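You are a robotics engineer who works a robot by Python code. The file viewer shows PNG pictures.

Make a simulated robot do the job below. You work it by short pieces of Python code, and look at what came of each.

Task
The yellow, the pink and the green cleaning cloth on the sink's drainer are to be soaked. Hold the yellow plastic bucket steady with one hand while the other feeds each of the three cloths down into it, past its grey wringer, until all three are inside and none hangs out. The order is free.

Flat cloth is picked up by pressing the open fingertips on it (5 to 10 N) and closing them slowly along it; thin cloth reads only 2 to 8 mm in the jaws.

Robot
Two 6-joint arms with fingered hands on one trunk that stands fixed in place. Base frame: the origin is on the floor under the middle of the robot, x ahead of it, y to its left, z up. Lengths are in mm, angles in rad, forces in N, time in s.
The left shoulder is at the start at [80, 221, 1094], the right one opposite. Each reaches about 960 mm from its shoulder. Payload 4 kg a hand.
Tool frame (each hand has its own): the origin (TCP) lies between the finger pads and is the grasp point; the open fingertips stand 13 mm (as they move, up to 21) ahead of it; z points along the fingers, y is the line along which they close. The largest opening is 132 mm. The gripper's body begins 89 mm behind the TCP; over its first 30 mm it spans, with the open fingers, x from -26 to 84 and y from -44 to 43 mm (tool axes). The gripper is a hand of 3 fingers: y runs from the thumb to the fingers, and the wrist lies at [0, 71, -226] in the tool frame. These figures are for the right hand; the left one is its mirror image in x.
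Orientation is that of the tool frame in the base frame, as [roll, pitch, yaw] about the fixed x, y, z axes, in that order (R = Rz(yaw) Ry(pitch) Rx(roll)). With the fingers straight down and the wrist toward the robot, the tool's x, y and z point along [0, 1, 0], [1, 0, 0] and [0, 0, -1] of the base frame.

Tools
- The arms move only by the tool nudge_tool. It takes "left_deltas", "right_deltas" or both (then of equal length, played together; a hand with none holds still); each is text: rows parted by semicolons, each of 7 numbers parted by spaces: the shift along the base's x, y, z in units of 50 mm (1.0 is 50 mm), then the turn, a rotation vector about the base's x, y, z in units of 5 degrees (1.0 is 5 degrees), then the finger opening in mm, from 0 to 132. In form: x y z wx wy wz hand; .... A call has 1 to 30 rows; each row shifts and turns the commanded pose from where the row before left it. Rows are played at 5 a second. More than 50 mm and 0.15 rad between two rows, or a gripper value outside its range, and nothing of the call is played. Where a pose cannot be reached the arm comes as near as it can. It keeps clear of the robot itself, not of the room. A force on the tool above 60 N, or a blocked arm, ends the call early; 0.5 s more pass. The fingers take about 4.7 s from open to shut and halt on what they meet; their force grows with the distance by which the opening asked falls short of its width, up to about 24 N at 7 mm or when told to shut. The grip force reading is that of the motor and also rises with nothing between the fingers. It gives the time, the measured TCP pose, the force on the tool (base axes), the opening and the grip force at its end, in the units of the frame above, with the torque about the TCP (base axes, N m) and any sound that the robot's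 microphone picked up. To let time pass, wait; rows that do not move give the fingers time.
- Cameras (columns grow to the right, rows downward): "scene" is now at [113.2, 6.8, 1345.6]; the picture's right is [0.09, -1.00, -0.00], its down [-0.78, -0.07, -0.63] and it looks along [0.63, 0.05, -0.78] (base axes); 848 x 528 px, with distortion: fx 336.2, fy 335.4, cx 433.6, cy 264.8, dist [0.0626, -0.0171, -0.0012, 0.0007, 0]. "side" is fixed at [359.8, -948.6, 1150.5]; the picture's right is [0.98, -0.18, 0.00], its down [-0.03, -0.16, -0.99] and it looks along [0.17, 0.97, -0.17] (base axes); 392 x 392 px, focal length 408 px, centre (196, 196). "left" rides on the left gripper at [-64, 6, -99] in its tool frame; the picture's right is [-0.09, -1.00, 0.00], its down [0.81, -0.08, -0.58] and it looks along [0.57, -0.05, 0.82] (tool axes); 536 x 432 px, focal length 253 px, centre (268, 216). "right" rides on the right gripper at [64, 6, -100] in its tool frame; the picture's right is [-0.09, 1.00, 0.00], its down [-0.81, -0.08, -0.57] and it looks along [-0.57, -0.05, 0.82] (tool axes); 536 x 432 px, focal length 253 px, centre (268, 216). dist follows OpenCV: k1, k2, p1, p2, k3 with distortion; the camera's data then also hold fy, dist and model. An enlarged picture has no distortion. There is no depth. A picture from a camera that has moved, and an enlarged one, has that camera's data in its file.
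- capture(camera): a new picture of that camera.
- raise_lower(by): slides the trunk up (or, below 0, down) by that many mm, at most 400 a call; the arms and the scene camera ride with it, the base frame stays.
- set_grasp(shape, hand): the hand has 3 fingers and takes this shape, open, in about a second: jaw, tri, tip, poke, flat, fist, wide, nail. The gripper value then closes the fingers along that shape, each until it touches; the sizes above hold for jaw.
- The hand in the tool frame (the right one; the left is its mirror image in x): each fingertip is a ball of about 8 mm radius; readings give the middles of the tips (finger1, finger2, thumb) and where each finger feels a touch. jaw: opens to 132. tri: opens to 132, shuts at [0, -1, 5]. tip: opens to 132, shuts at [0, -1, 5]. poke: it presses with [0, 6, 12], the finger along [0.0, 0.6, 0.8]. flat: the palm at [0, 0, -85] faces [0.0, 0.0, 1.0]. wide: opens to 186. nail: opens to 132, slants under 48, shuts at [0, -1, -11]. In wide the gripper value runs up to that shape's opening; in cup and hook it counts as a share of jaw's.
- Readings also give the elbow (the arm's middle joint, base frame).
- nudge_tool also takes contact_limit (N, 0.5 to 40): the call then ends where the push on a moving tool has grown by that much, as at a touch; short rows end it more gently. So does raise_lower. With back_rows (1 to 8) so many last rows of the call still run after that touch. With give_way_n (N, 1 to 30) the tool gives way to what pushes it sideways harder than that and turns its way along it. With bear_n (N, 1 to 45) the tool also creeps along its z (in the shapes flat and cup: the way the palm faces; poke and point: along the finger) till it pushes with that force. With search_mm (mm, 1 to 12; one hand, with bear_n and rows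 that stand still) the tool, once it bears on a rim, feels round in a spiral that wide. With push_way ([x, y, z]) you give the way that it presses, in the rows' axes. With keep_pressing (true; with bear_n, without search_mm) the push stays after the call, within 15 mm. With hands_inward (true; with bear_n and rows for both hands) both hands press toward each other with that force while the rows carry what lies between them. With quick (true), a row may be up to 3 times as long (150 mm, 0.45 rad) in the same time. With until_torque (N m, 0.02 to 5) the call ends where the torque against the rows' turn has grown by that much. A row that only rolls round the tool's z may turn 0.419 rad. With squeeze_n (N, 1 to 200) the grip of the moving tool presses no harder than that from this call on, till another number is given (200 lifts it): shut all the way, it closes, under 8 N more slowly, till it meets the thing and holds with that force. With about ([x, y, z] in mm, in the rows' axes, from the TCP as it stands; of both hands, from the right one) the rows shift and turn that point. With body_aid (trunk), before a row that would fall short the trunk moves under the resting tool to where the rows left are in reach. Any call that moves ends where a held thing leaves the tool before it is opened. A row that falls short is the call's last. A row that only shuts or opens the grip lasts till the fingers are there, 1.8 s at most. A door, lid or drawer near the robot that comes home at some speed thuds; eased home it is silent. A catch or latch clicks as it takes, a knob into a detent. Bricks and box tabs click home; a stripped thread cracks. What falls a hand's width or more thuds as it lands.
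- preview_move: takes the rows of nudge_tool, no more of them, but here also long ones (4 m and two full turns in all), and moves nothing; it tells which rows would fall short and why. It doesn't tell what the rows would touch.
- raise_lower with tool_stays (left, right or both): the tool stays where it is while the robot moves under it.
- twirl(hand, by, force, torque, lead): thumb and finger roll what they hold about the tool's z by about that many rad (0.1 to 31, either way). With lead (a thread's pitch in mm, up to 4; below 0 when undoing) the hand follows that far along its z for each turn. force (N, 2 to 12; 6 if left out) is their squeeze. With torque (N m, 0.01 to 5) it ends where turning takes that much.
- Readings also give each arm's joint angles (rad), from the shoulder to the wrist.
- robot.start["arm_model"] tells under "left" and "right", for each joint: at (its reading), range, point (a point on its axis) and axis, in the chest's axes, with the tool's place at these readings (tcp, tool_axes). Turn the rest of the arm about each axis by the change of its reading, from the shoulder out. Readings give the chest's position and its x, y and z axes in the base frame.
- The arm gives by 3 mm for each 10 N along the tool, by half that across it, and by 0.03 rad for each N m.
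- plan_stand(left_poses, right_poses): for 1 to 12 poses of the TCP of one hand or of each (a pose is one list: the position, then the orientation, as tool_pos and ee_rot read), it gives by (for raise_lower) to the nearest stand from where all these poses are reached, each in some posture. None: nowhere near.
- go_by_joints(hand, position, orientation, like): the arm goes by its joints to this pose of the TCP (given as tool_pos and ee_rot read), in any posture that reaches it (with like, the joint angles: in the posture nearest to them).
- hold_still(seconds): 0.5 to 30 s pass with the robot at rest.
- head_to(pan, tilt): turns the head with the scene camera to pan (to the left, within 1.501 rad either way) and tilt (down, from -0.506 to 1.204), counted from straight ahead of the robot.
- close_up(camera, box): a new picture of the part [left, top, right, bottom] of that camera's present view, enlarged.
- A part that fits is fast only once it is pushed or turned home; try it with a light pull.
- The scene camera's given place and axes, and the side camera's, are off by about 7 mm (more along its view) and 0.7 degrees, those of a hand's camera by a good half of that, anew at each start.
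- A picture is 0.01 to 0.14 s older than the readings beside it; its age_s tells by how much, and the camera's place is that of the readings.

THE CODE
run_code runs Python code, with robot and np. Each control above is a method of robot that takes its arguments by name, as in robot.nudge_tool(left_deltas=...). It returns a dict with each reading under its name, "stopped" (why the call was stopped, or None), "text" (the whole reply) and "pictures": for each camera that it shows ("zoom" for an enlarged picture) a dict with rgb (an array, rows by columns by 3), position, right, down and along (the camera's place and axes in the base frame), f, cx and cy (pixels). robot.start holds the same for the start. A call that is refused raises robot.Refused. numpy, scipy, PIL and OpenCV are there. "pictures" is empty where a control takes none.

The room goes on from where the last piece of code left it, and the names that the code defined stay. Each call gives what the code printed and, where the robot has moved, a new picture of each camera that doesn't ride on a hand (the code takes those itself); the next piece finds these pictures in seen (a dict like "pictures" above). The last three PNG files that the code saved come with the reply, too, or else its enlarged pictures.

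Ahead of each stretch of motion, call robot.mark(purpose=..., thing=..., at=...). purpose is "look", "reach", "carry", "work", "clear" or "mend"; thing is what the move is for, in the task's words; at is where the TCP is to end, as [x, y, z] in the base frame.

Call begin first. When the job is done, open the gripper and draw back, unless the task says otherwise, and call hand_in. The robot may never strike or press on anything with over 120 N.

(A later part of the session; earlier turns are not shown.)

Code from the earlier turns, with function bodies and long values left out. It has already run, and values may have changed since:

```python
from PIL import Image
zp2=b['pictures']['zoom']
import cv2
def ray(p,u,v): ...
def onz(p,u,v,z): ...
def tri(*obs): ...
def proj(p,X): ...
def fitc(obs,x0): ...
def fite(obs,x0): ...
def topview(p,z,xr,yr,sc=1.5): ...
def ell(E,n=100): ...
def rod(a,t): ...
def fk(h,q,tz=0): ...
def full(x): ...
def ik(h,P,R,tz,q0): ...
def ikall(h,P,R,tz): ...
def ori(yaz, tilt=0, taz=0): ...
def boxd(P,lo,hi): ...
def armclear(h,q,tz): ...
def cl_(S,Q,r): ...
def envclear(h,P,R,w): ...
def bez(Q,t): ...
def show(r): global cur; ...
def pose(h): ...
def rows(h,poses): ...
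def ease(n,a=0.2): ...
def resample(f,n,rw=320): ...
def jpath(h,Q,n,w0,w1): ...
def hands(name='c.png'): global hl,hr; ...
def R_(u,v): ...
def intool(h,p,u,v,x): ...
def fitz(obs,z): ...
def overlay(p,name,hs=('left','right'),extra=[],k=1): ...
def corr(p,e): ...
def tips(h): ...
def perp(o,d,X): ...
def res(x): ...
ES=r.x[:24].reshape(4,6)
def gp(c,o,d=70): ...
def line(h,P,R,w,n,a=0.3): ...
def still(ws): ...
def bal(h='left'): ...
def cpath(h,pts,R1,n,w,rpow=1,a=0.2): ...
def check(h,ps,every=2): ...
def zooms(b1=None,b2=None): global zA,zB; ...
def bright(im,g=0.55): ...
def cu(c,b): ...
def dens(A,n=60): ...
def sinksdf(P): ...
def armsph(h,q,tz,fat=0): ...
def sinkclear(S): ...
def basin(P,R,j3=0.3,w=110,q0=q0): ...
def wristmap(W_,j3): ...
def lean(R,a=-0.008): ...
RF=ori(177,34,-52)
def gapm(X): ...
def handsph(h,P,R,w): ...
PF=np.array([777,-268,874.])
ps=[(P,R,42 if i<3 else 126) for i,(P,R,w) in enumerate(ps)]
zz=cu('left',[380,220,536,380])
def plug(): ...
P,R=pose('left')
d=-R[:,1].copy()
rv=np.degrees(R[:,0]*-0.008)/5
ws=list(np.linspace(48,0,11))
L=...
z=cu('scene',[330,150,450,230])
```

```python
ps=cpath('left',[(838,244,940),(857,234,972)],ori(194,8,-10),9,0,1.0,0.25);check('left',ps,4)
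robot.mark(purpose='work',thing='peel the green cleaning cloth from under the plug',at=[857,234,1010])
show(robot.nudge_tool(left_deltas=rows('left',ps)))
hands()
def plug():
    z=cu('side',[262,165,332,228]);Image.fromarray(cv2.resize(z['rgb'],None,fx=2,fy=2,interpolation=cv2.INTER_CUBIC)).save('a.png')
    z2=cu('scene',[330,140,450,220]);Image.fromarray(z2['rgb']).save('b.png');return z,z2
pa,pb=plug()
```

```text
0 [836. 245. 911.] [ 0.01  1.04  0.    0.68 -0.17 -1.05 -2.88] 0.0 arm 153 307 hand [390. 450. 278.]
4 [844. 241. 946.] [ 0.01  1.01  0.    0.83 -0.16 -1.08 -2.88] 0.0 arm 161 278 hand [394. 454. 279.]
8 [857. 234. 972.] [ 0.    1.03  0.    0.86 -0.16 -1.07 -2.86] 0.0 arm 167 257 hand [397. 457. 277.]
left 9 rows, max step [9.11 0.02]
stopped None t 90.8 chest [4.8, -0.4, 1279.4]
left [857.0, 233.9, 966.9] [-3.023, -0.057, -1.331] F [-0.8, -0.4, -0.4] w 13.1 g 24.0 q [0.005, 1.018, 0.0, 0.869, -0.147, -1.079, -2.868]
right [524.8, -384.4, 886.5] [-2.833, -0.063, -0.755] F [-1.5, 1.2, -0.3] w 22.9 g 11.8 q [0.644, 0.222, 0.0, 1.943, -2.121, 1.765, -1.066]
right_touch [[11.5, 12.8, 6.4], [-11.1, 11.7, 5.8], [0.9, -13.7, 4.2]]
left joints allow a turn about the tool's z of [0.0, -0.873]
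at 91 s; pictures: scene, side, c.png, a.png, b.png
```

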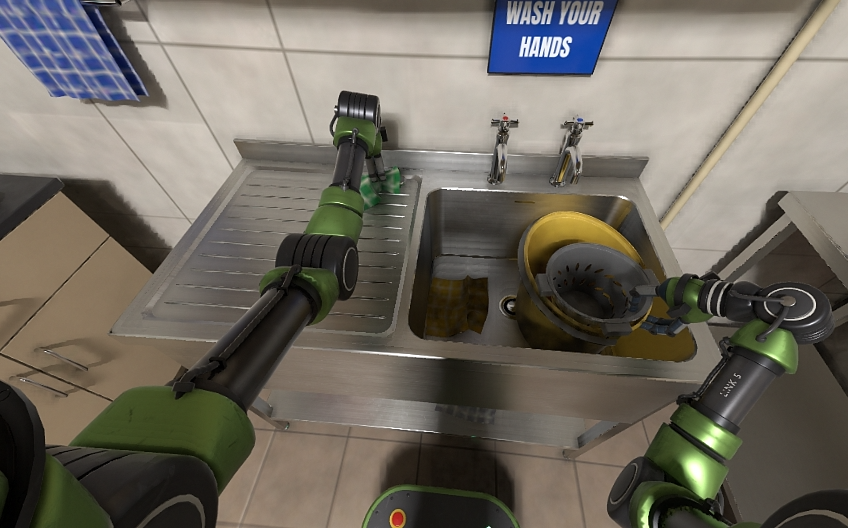

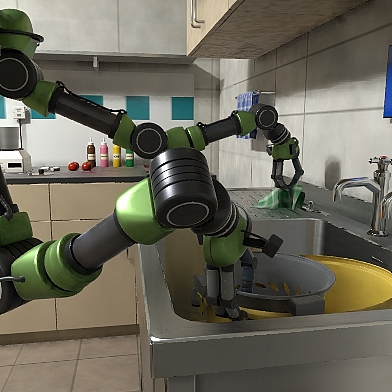

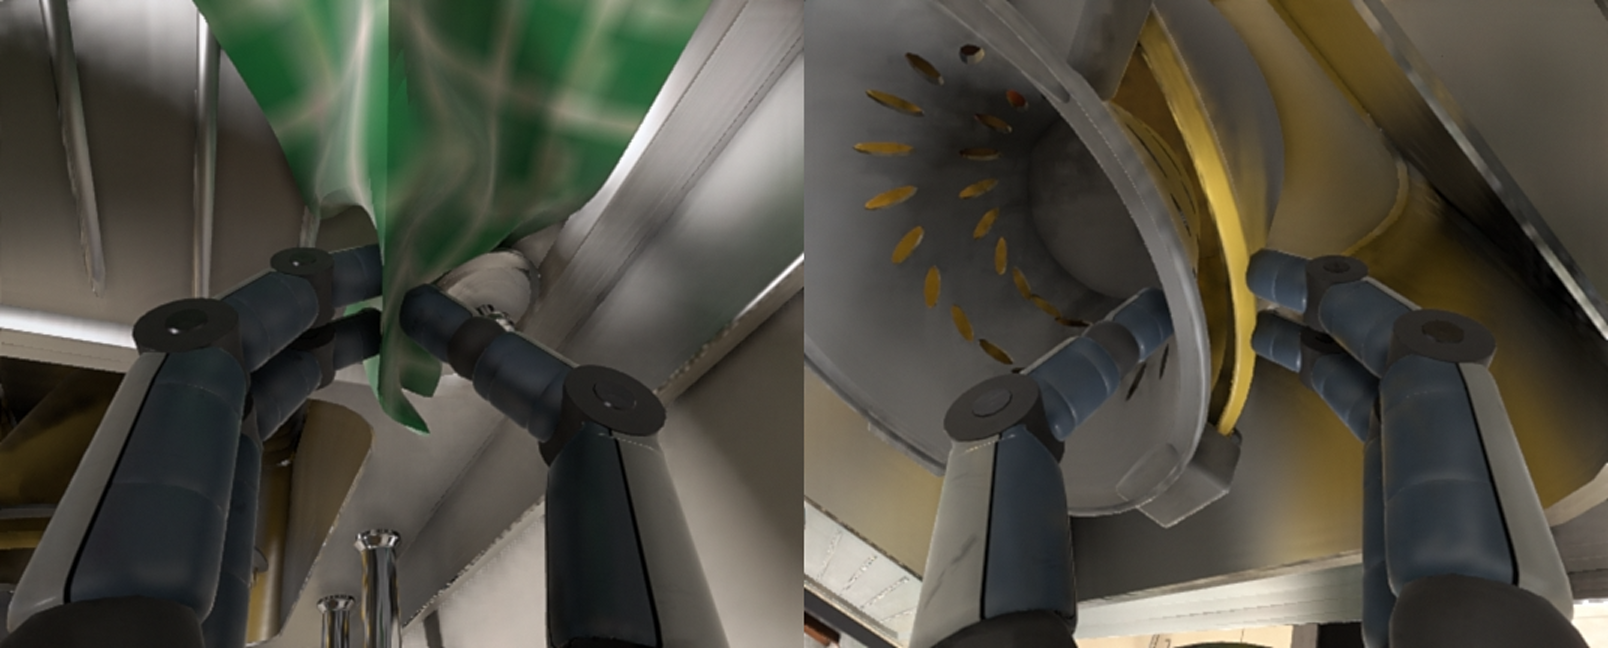

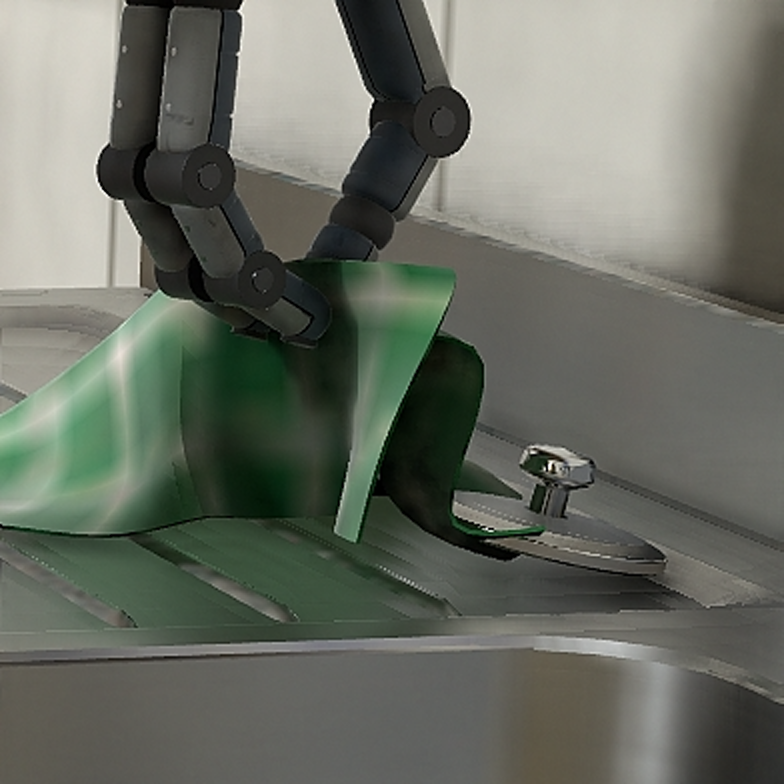

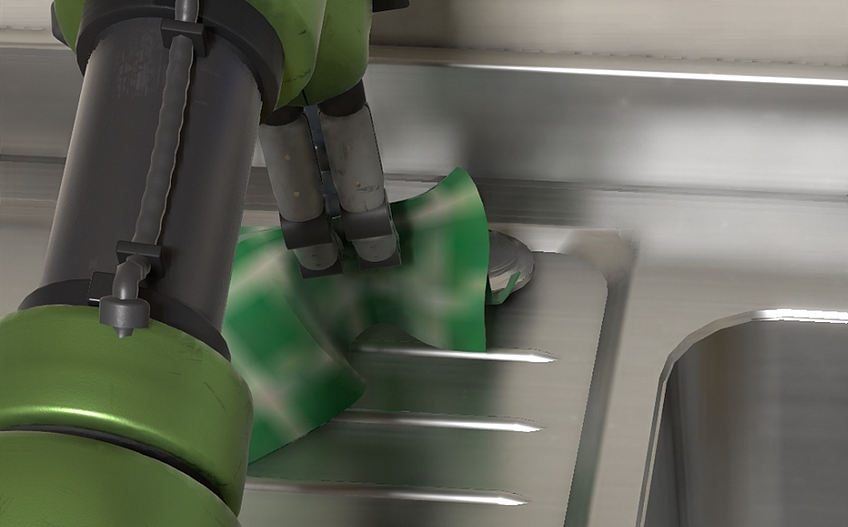

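```python
P,R=pose('left')
show(robot.nudge_tool(left_deltas=rows('left',line('left',P+[3,-3,22],R,0,5))))
hands();pa,pb=plug()
```

```text
left 5 rows, max step [5.79 0.  ]
stopped None t 92.5 chest [4.8, -0.5, 1279.4]
left [858.6, 231.0, 989.5] [-3.023, -0.057, -1.331] F [-0.3, -0.5, -0.7] w 13.1 g 23.3 q [0.0, 1.045, 0.0, 0.881, -0.148, -1.117, -2.868]
right [524.8, -384.4, 886.5] [-2.833, -0.063, -0.755] F [-1.0, -0.1, 0.2] w 22.9 g 11.9 q [0.644, 0.222, 0.0, 1.943, -2.121, 1.765, -1.066]
right_touch [[12.1, 12.9, 5.6], [-10.7, 12.0, 5.7], [1.3, -14.2, 4.3]]
left joints allow a turn about the tool's z of [0.0, -0.873]
at 93 s; pictures: scene, side, c.png, a.png, b.png
```

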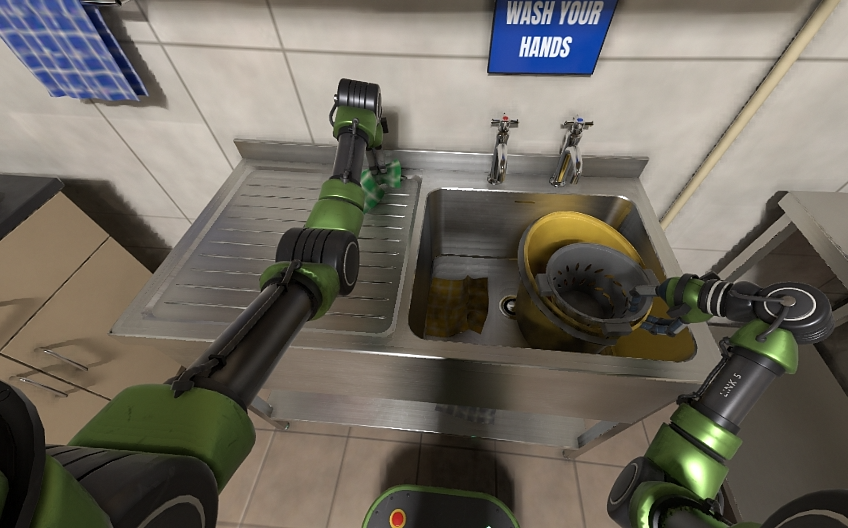

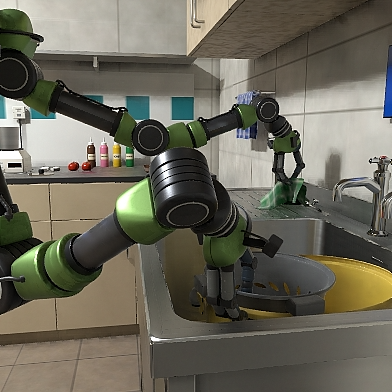

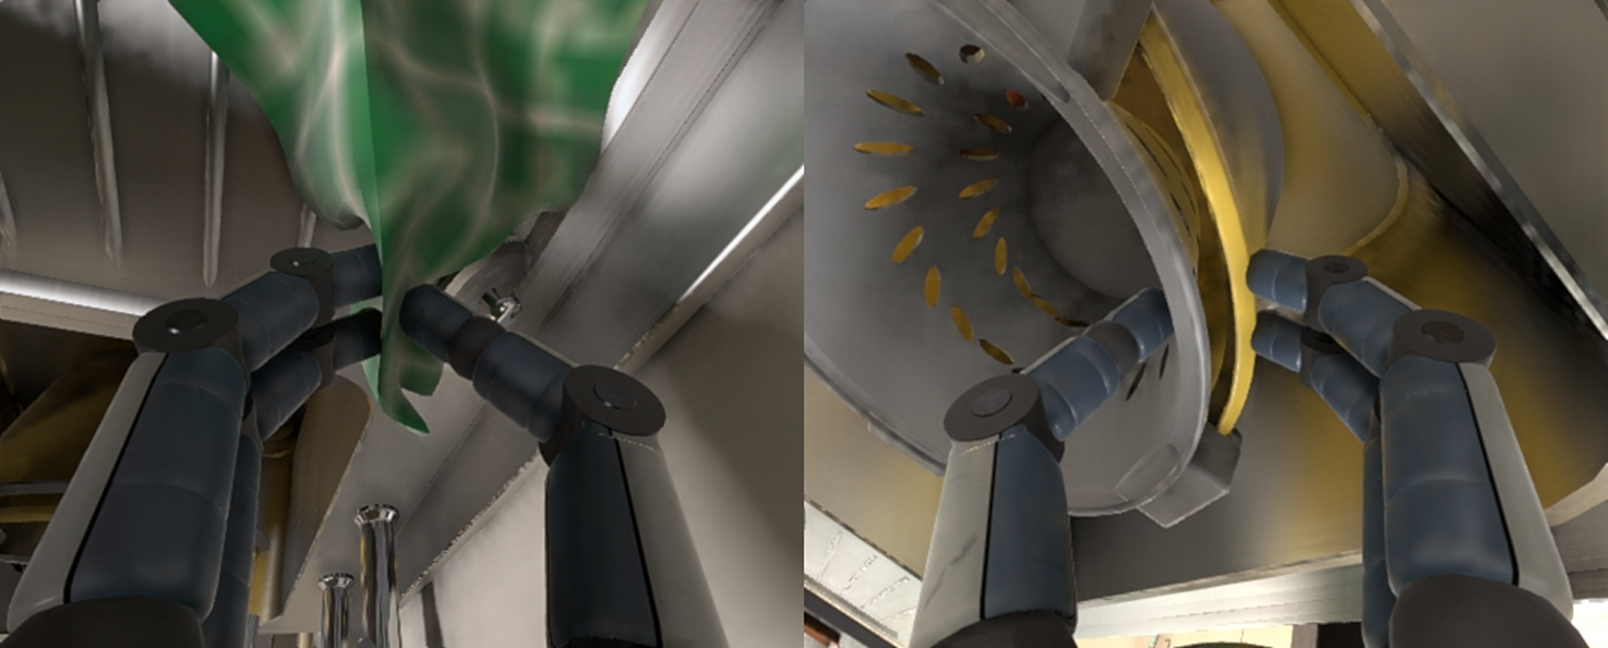

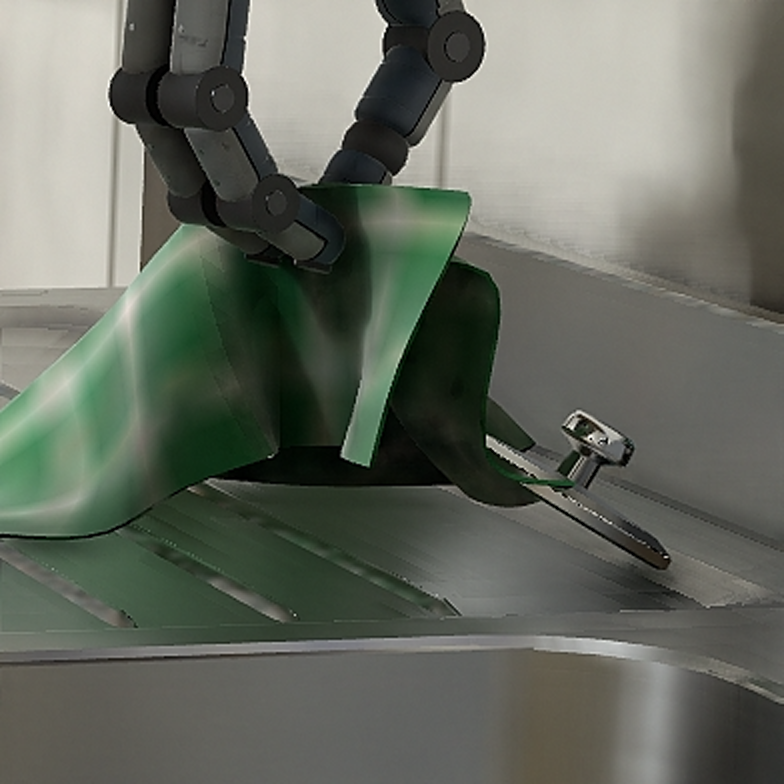

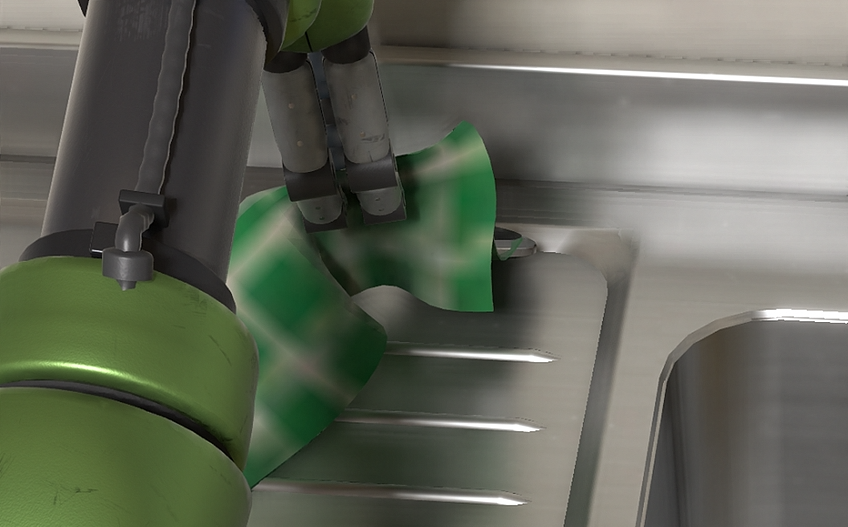

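```python
P,R=pose('left')
show(robot.nudge_tool(left_deltas=rows('left',line('left',P+[-18,0,18],R,0,5))))
hands();pa,pb=plug()
```

```text
left 5 rows, max step [6.58 0.  ]
stopped None t 94.2 chest [4.7, -0.4, 1279.4]
left [841.4, 231.1, 1007.3] [-3.023, -0.057, -1.331] F [0.1, -0.4, 0.5] w 13.1 g 23.9 q [0.0, 1.002, 0.0, 1.026, -0.141, -1.216, -2.885]
right [524.8, -384.5, 886.5] [-2.833, -0.063, -0.755] F [-0.8, 0.0, 0.4] w 22.9 g 12.3 q [0.644, 0.222, 0.0, 1.941, -2.121, 1.765, -1.066]
right_touch [[11.9, 13.2, 6.0], [-11.3, 12.7, 6.3], [0.7, -14.5, 3.5]]
left joints allow a turn about the tool's z of [0.0, -1.047]
at 95 s; pictures: scene, side, c.png, a.png, b.png
```

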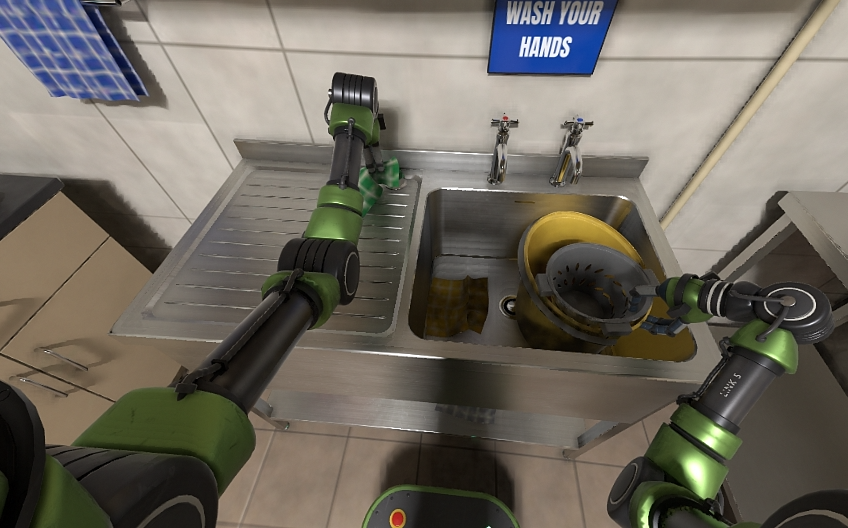

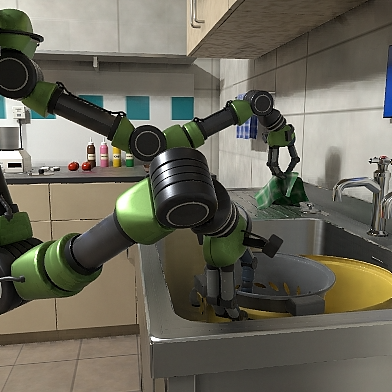

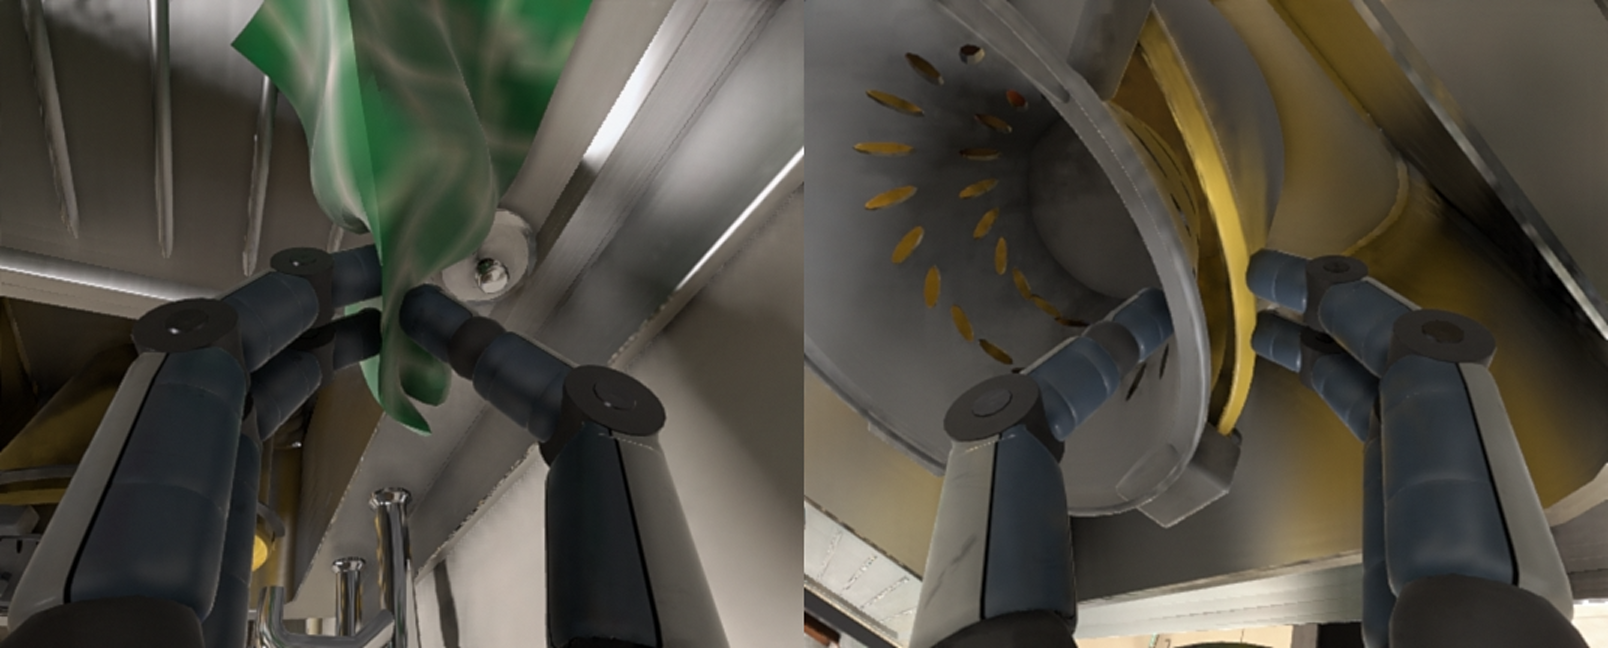

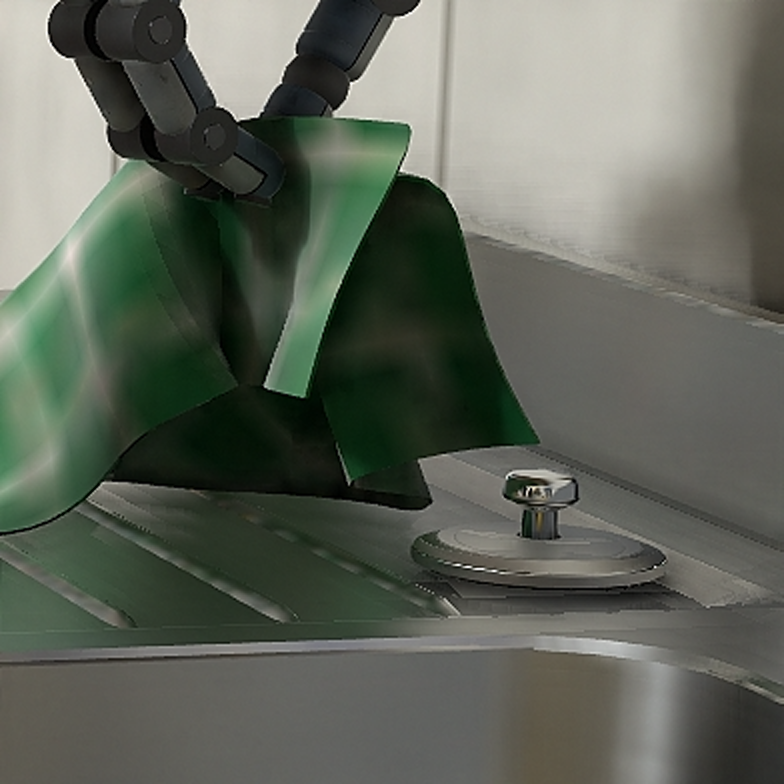

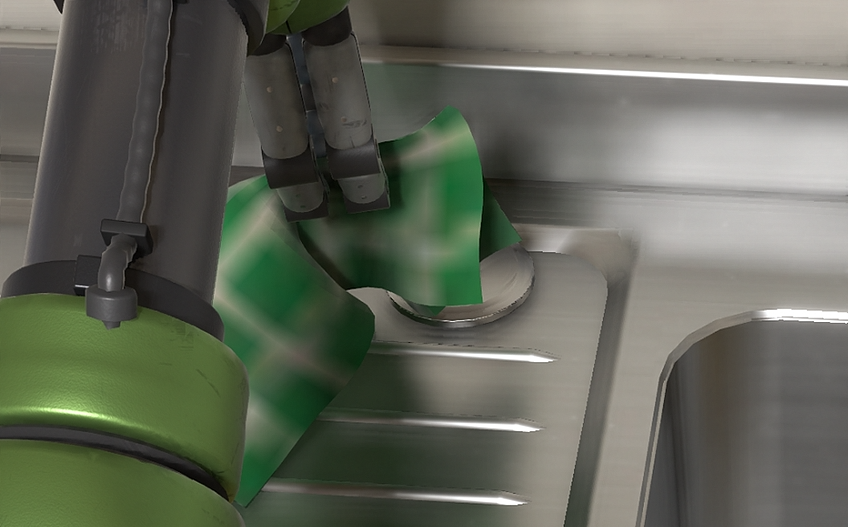

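```python
ps=cpath('left',[(800,232,1120),(700,100,1125),(715,-180,1125),(765,-305,1112)],RF,20,0,1.0)
check('left',ps,4)
robot.mark(purpose='carry',thing='green cleaning cloth',at=[765,-305,1112])
show(robot.nudge_tool(left_deltas=rows('left',ps)))
hands();zooms([470,100,730,300],[242,130,392,310])
```

```text
0 [ 838.  231. 1015.] [ 0.    1.    0.    1.03 -0.14 -1.22 -2.89] 0.0 arm 160 214 hand [403. 460. 283.]
4 [ 782.  172. 1090.] [-0.05  0.91  0.    1.45 -0.05 -1.47 -2.88] 0.0 arm 130 149 hand [371. 416. 244.]
8 [ 740.   35. 1116.] [-0.26  0.86  0.    1.61 -0.11 -1.51 -2.74] 0.0 arm 114 143 hand [282. 309. 163.]
12 [ 731. -111. 1121.] [-0.48  0.91  0.    1.49 -0.22 -1.37 -2.57] 0.0 arm 128 154 hand [222. 227. 127.]
16 [ 749. -255. 1116.] [-0.63  1.07  0.    1.07 -0.33 -1.06 -2.38] 0.0 arm 182 166 hand [218. 191. 111.]
19 [ 765. -305. 1112.] [-0.67  1.18  0.    0.79 -0.39 -0.87 -2.28] 0.0 arm 223 172 hand [217. 188. 101.]
left 20 rows, max step [36.68  0.05]
stopped None t 99.9 chest [5.1, -2.7, 1280.1]
left [764.3, -306.1, 1111.0] [-2.726, -0.435, -1.717] F [0.8, 0.4, 0.0] w 13.1 g 24.3 q [-0.672, 1.171, 0.0, 0.827, -0.382, -0.892, -2.285]
right [524.9, -384.5, 886.5] [-2.833, -0.063, -0.753] F [0.6, 1.8, 1.5] w 22.9 g 12.4 q [0.641, 0.222, 0.0, 1.943, -2.124, 1.763, -1.065]
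right_touch [[11.8, 12.7, 6.1], [-11.2, 12.3, 5.9], [0.4, -13.2, 4.0]]
left joints allow a turn about the tool's z of [0.349, -0.698]
at 101 s; pictures: scene, side, c.png, a.png, b.png
```

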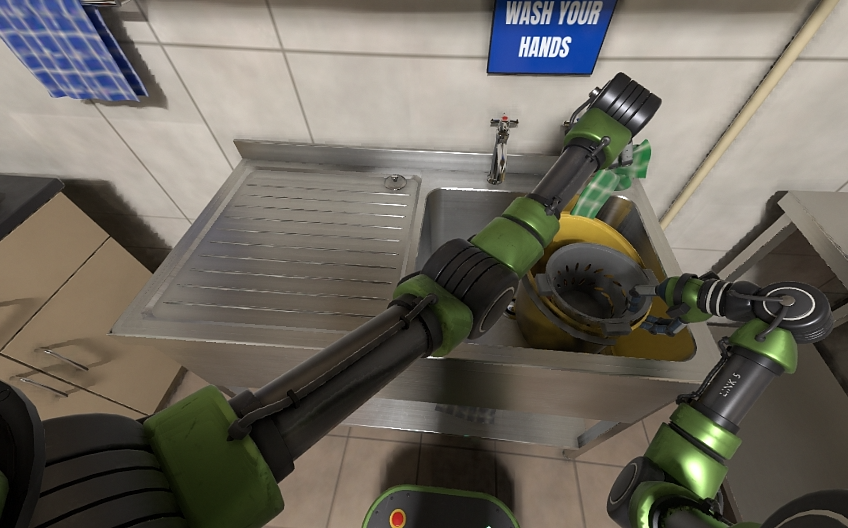

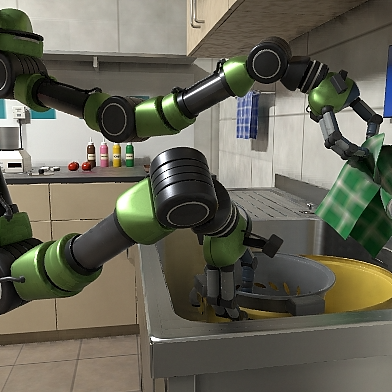

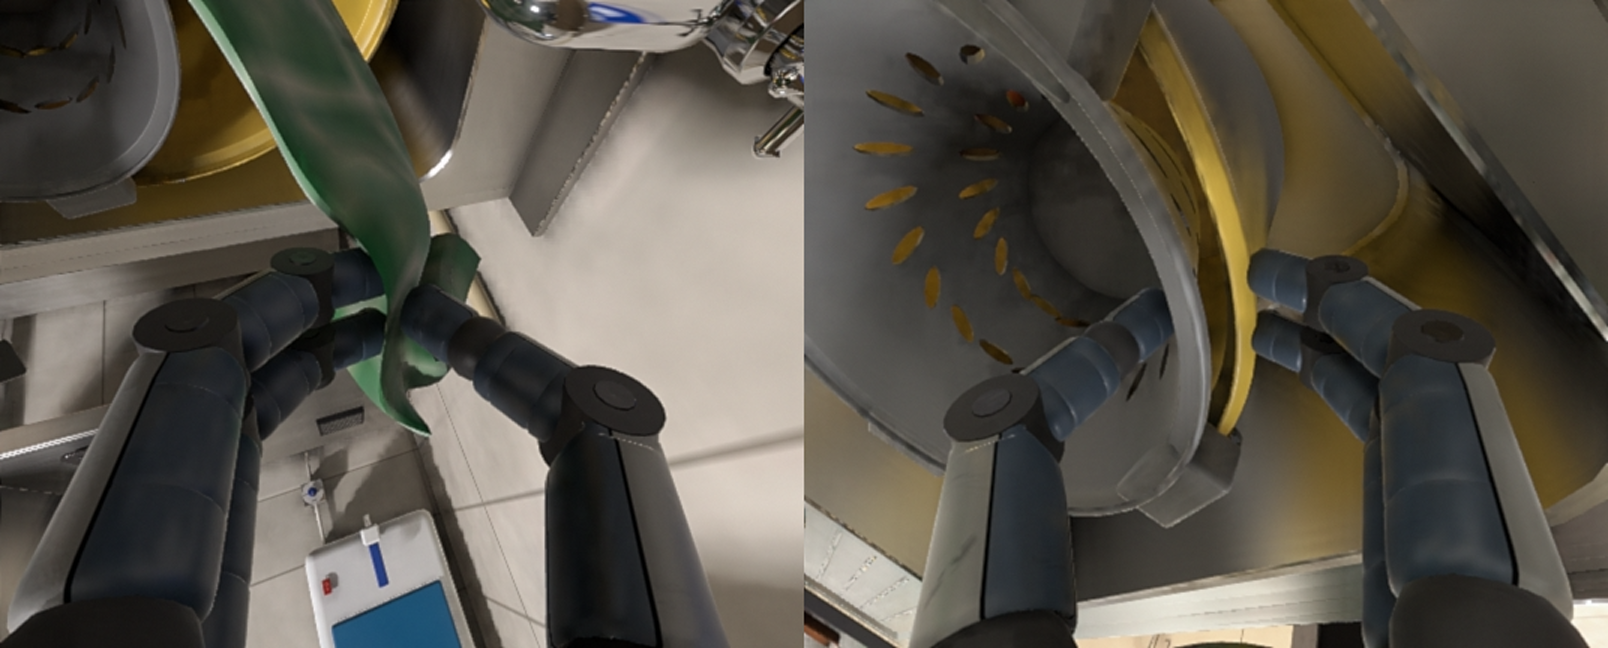

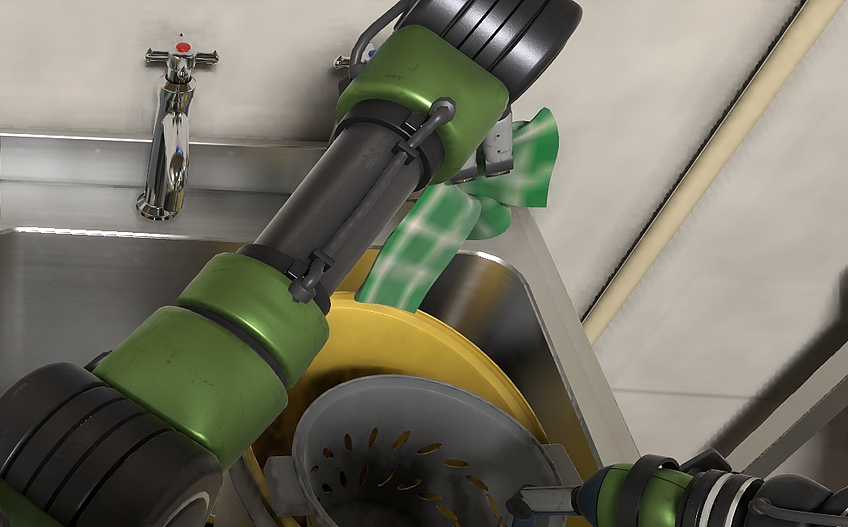

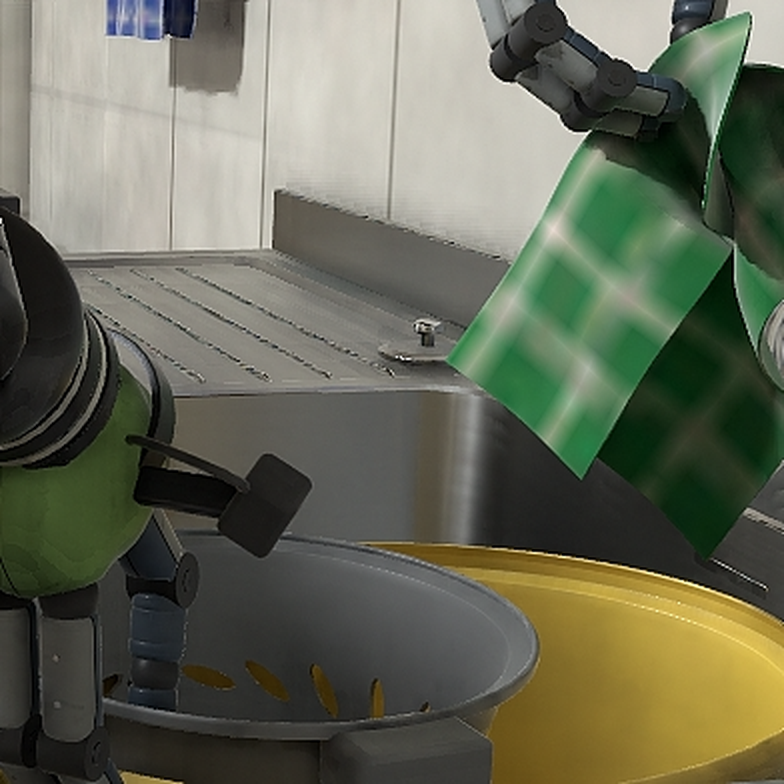

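```python
HL=corr(robot.capture(camera='left')['pictures']['left'],ES[3])
zA=cu('scene',[540,120,700,230]);zB=cu('side',[292,140,392,270])
Image.fromarray(bright(zA['rgb'],0.7)).save('a.png');Image.fromarray(bright(zB['rgb'],0.7)).resize((784,784),Image.LANCZOS).save('b.png');Image.fromarray(bright(HL['rgb'],0.7)).resize((1072,864),Image.LANCZOS).save('c.png')
```

```text
at 101 s; pictures: a.png, b.png, c.png
```

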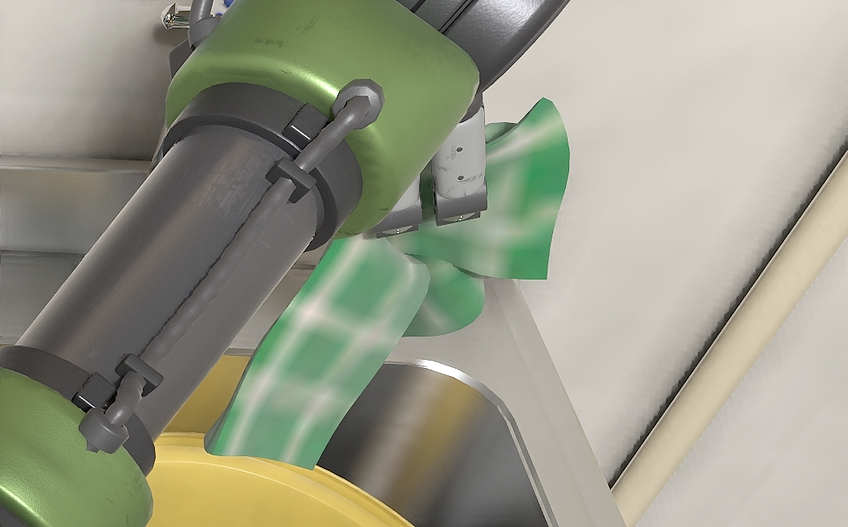

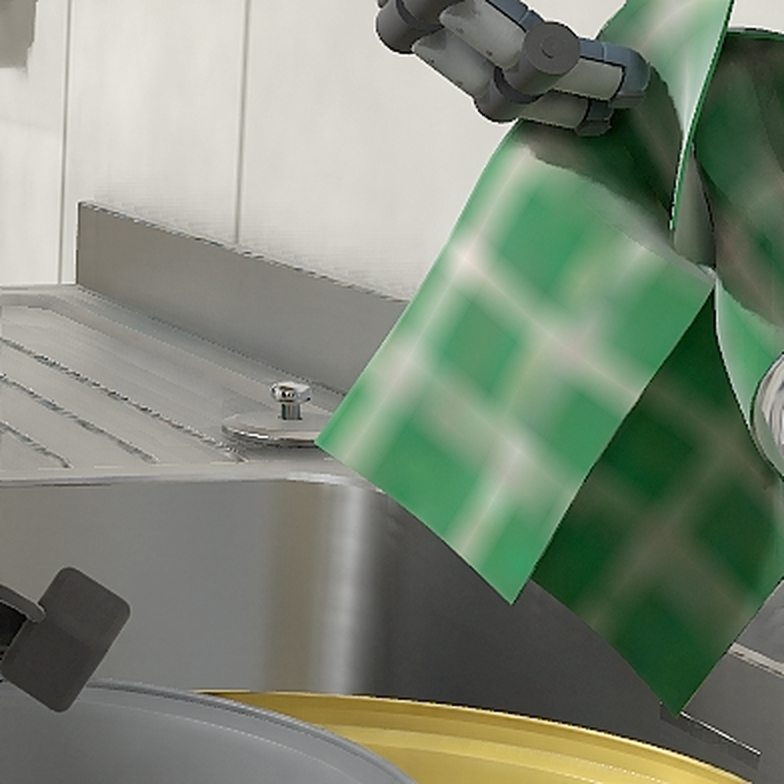

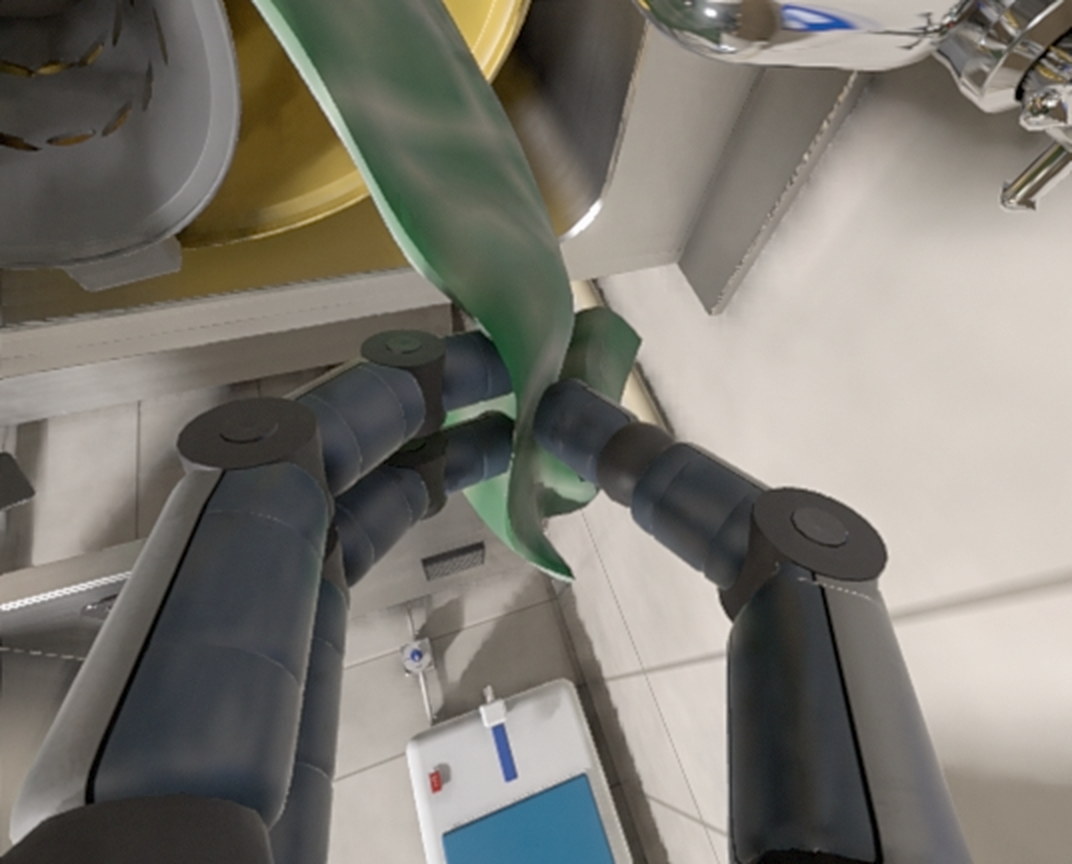

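```python
P,R=pose('left');GP={}
for n,ob in [('low near',[(zA,313,469),(zB,512/2,604/2)]),('fold end',[(zA,207,450),(zB,316/2,442/2)]),('short near',[(zA,547,279),(zB,672/2,238/2)]),('near bulge',[(zA,428,268),(zB,713/2,280/2)]),('short top',[(zA,544,97),(HL,573/2,581/2)]),('far bulge',[(zA,470,322),(HL,600/2,308/2)]),('far bulge2',[(zA,440,335),(zB,775/2,475/2)])]:
    X,e=tri(*ob);GP[n]=X;print(n,X,e,gapm(X))
o,d=ray(zB,681/2,716/2)
for y in (-320,-300,-280,-260,-240):
    X=o+d*(y-o[1])/d[1];print('low far',X.round(),'from tcp',np.linalg.norm(X-P).round(),'from fold end',np.linalg.norm(X-GP['fold end']).round(),proj(zA,X)[0].round(),(proj(HL,X)[0]*2).round(),gapm(X))
o,d=ray(HL,641/2,343/2)
for t in (160,180,200,220):
    X=o+d*t;print('far right',X.round(),'from tcp',np.linalg.norm(X-P).round(),proj(zA,X)[0].round(),(proj(zB,X)[0]*2).round(),gapm(X))
```

```text
low near [ 739.  -310.2  957.3] [0.4, 0.4] in rim 86, off wringer 32
fold end [ 709.1 -242.9  992.6] [0.8, 0.8] in rim 74, off wringer 19
short near [ 742.  -370.4 1073.3] [1.6, 1.6] in rim 34, off wringer 49
near bulge [ 776.5 -336.3 1054.3] [1.1, 1.1] in rim 40, off wringer 72
short top [ 767.5 -343.5 1146.5] [0.4, 0.4] in rim 42, off wringer 65
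far bulge [ 851.5 -414.1  983.4] [15.7, 15.7] in rim -67, off wringer 167
far bulge2 [ 784.  -361.8 1006.8] [1.8, 1.8] in rim 17, off wringer 85
low far [ 789. -320.  923.] from tcp 190.0 from fold end 131.0 [290. 451.] [444.  46.] in rim 40, off wringer 83
low far [ 803. -300.  916.] from tcp 199.0 from fold end 134.0 [243. 442.] [471. -22.] in rim 34, off wringer 96
low far [ 817. -280.  909.] from tcp 211.0 from fold end 141.0 [197. 432.] [500. -97.] in rim 21, off wringer 112
low far [ 830. -260.  901.] from tcp 225.0 from fold end 153.0 [153. 423.] [ 534. -180.] in rim 3, off wringer 128
low far [ 844. -240.  894.] from tcp 240.0 from fold end 167.0 [111. 415.] [ 572. -275.] in rim -17, off wringer 146
far right [ 808. -323. 1089.] from tcp 52.0 [415. 160.] [794. 152.] in rim 21, off wringer 102
far right [ 818. -338. 1079.] from tcp 70.0 [434. 168.] [856. 191.] in rim 6, off wringer 113
far right [ 827. -353. 1070.] from tcp 88.0 [452. 175.] [920. 232.] in rim -10, off wringer 125
far right [ 837. -368. 1060.] from tcp 108.0 [470. 182.] [986. 273.] in rim -26, off wringer 138
at 101 s; pictures: none, as the robot has not moved
```

```python
RF4=ori(168,35,-57)
ps=cpath('left',[(765,-303,1010),(760,-285,965),(759,-268,930)],RF4,12,0,1.5)
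check('left',ps,3)
robot.mark(purpose='work',thing='feed the green cleaning cloth down into the bucket past its wringer',at=PF.tolist())
show(robot.nudge_tool(left_deltas=rows('left',ps)))
hands();zooms([470,140,730,340],[262,180,392,320])
```

```text
0 [ 764. -306. 1105.] [-0.67  1.17  0.    0.79 -0.39 -0.86 -2.27] 0.0 arm 220 178 hand [211. 182.  97.]
3 [ 764. -302. 1055.] [-0.67  1.1   0.    0.79 -0.4  -0.79 -2.26] 0.0 arm 194 228 hand [165. 134.  67.]
6 [ 762. -293. 1000.] [-0.65  1.02  0.    0.8  -0.37 -0.69 -2.28] 0.0 arm 166 284 hand [120.  85.  45.]
9 [ 760. -276.  947.] [-0.62  0.92  0.    0.82 -0.28 -0.58 -2.38] 0.0 arm 128 340 hand [78. 44. 40.]
11 [ 759. -268.  930.] [-0.6   0.89  0.    0.82 -0.22 -0.53 -2.46] 0.0 arm 115 359 hand [64. 32. 42.]
left 12 rows, max step [18.54  0.03]
stopped None t 103.8 chest [5.0, -2.4, 1280.1]
left [759.6, -265.9, 933.1] [-2.678, -0.417, -1.877] F [-0.7, 0.3, 0.1] w 13.1 g 24.3 q [-0.602, 0.874, 0.0, 0.871, -0.218, -0.559, -2.461]
right [524.9, -384.5, 886.5] [-2.833, -0.063, -0.753] F [-0.2, 1.6, 1.0] w 22.9 g 12.4 q [0.641, 0.223, 0.0, 1.943, -2.124, 1.763, -1.065]
right_touch [[11.8, 12.6, 6.1], [-11.2, 11.9, 5.9], [0.6, -12.7, 4.0]]
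left joints allow a turn about the tool's z of [0.175, -1.047]
at 104 s; pictures: scene, side, c.png, a.png, b.png
```

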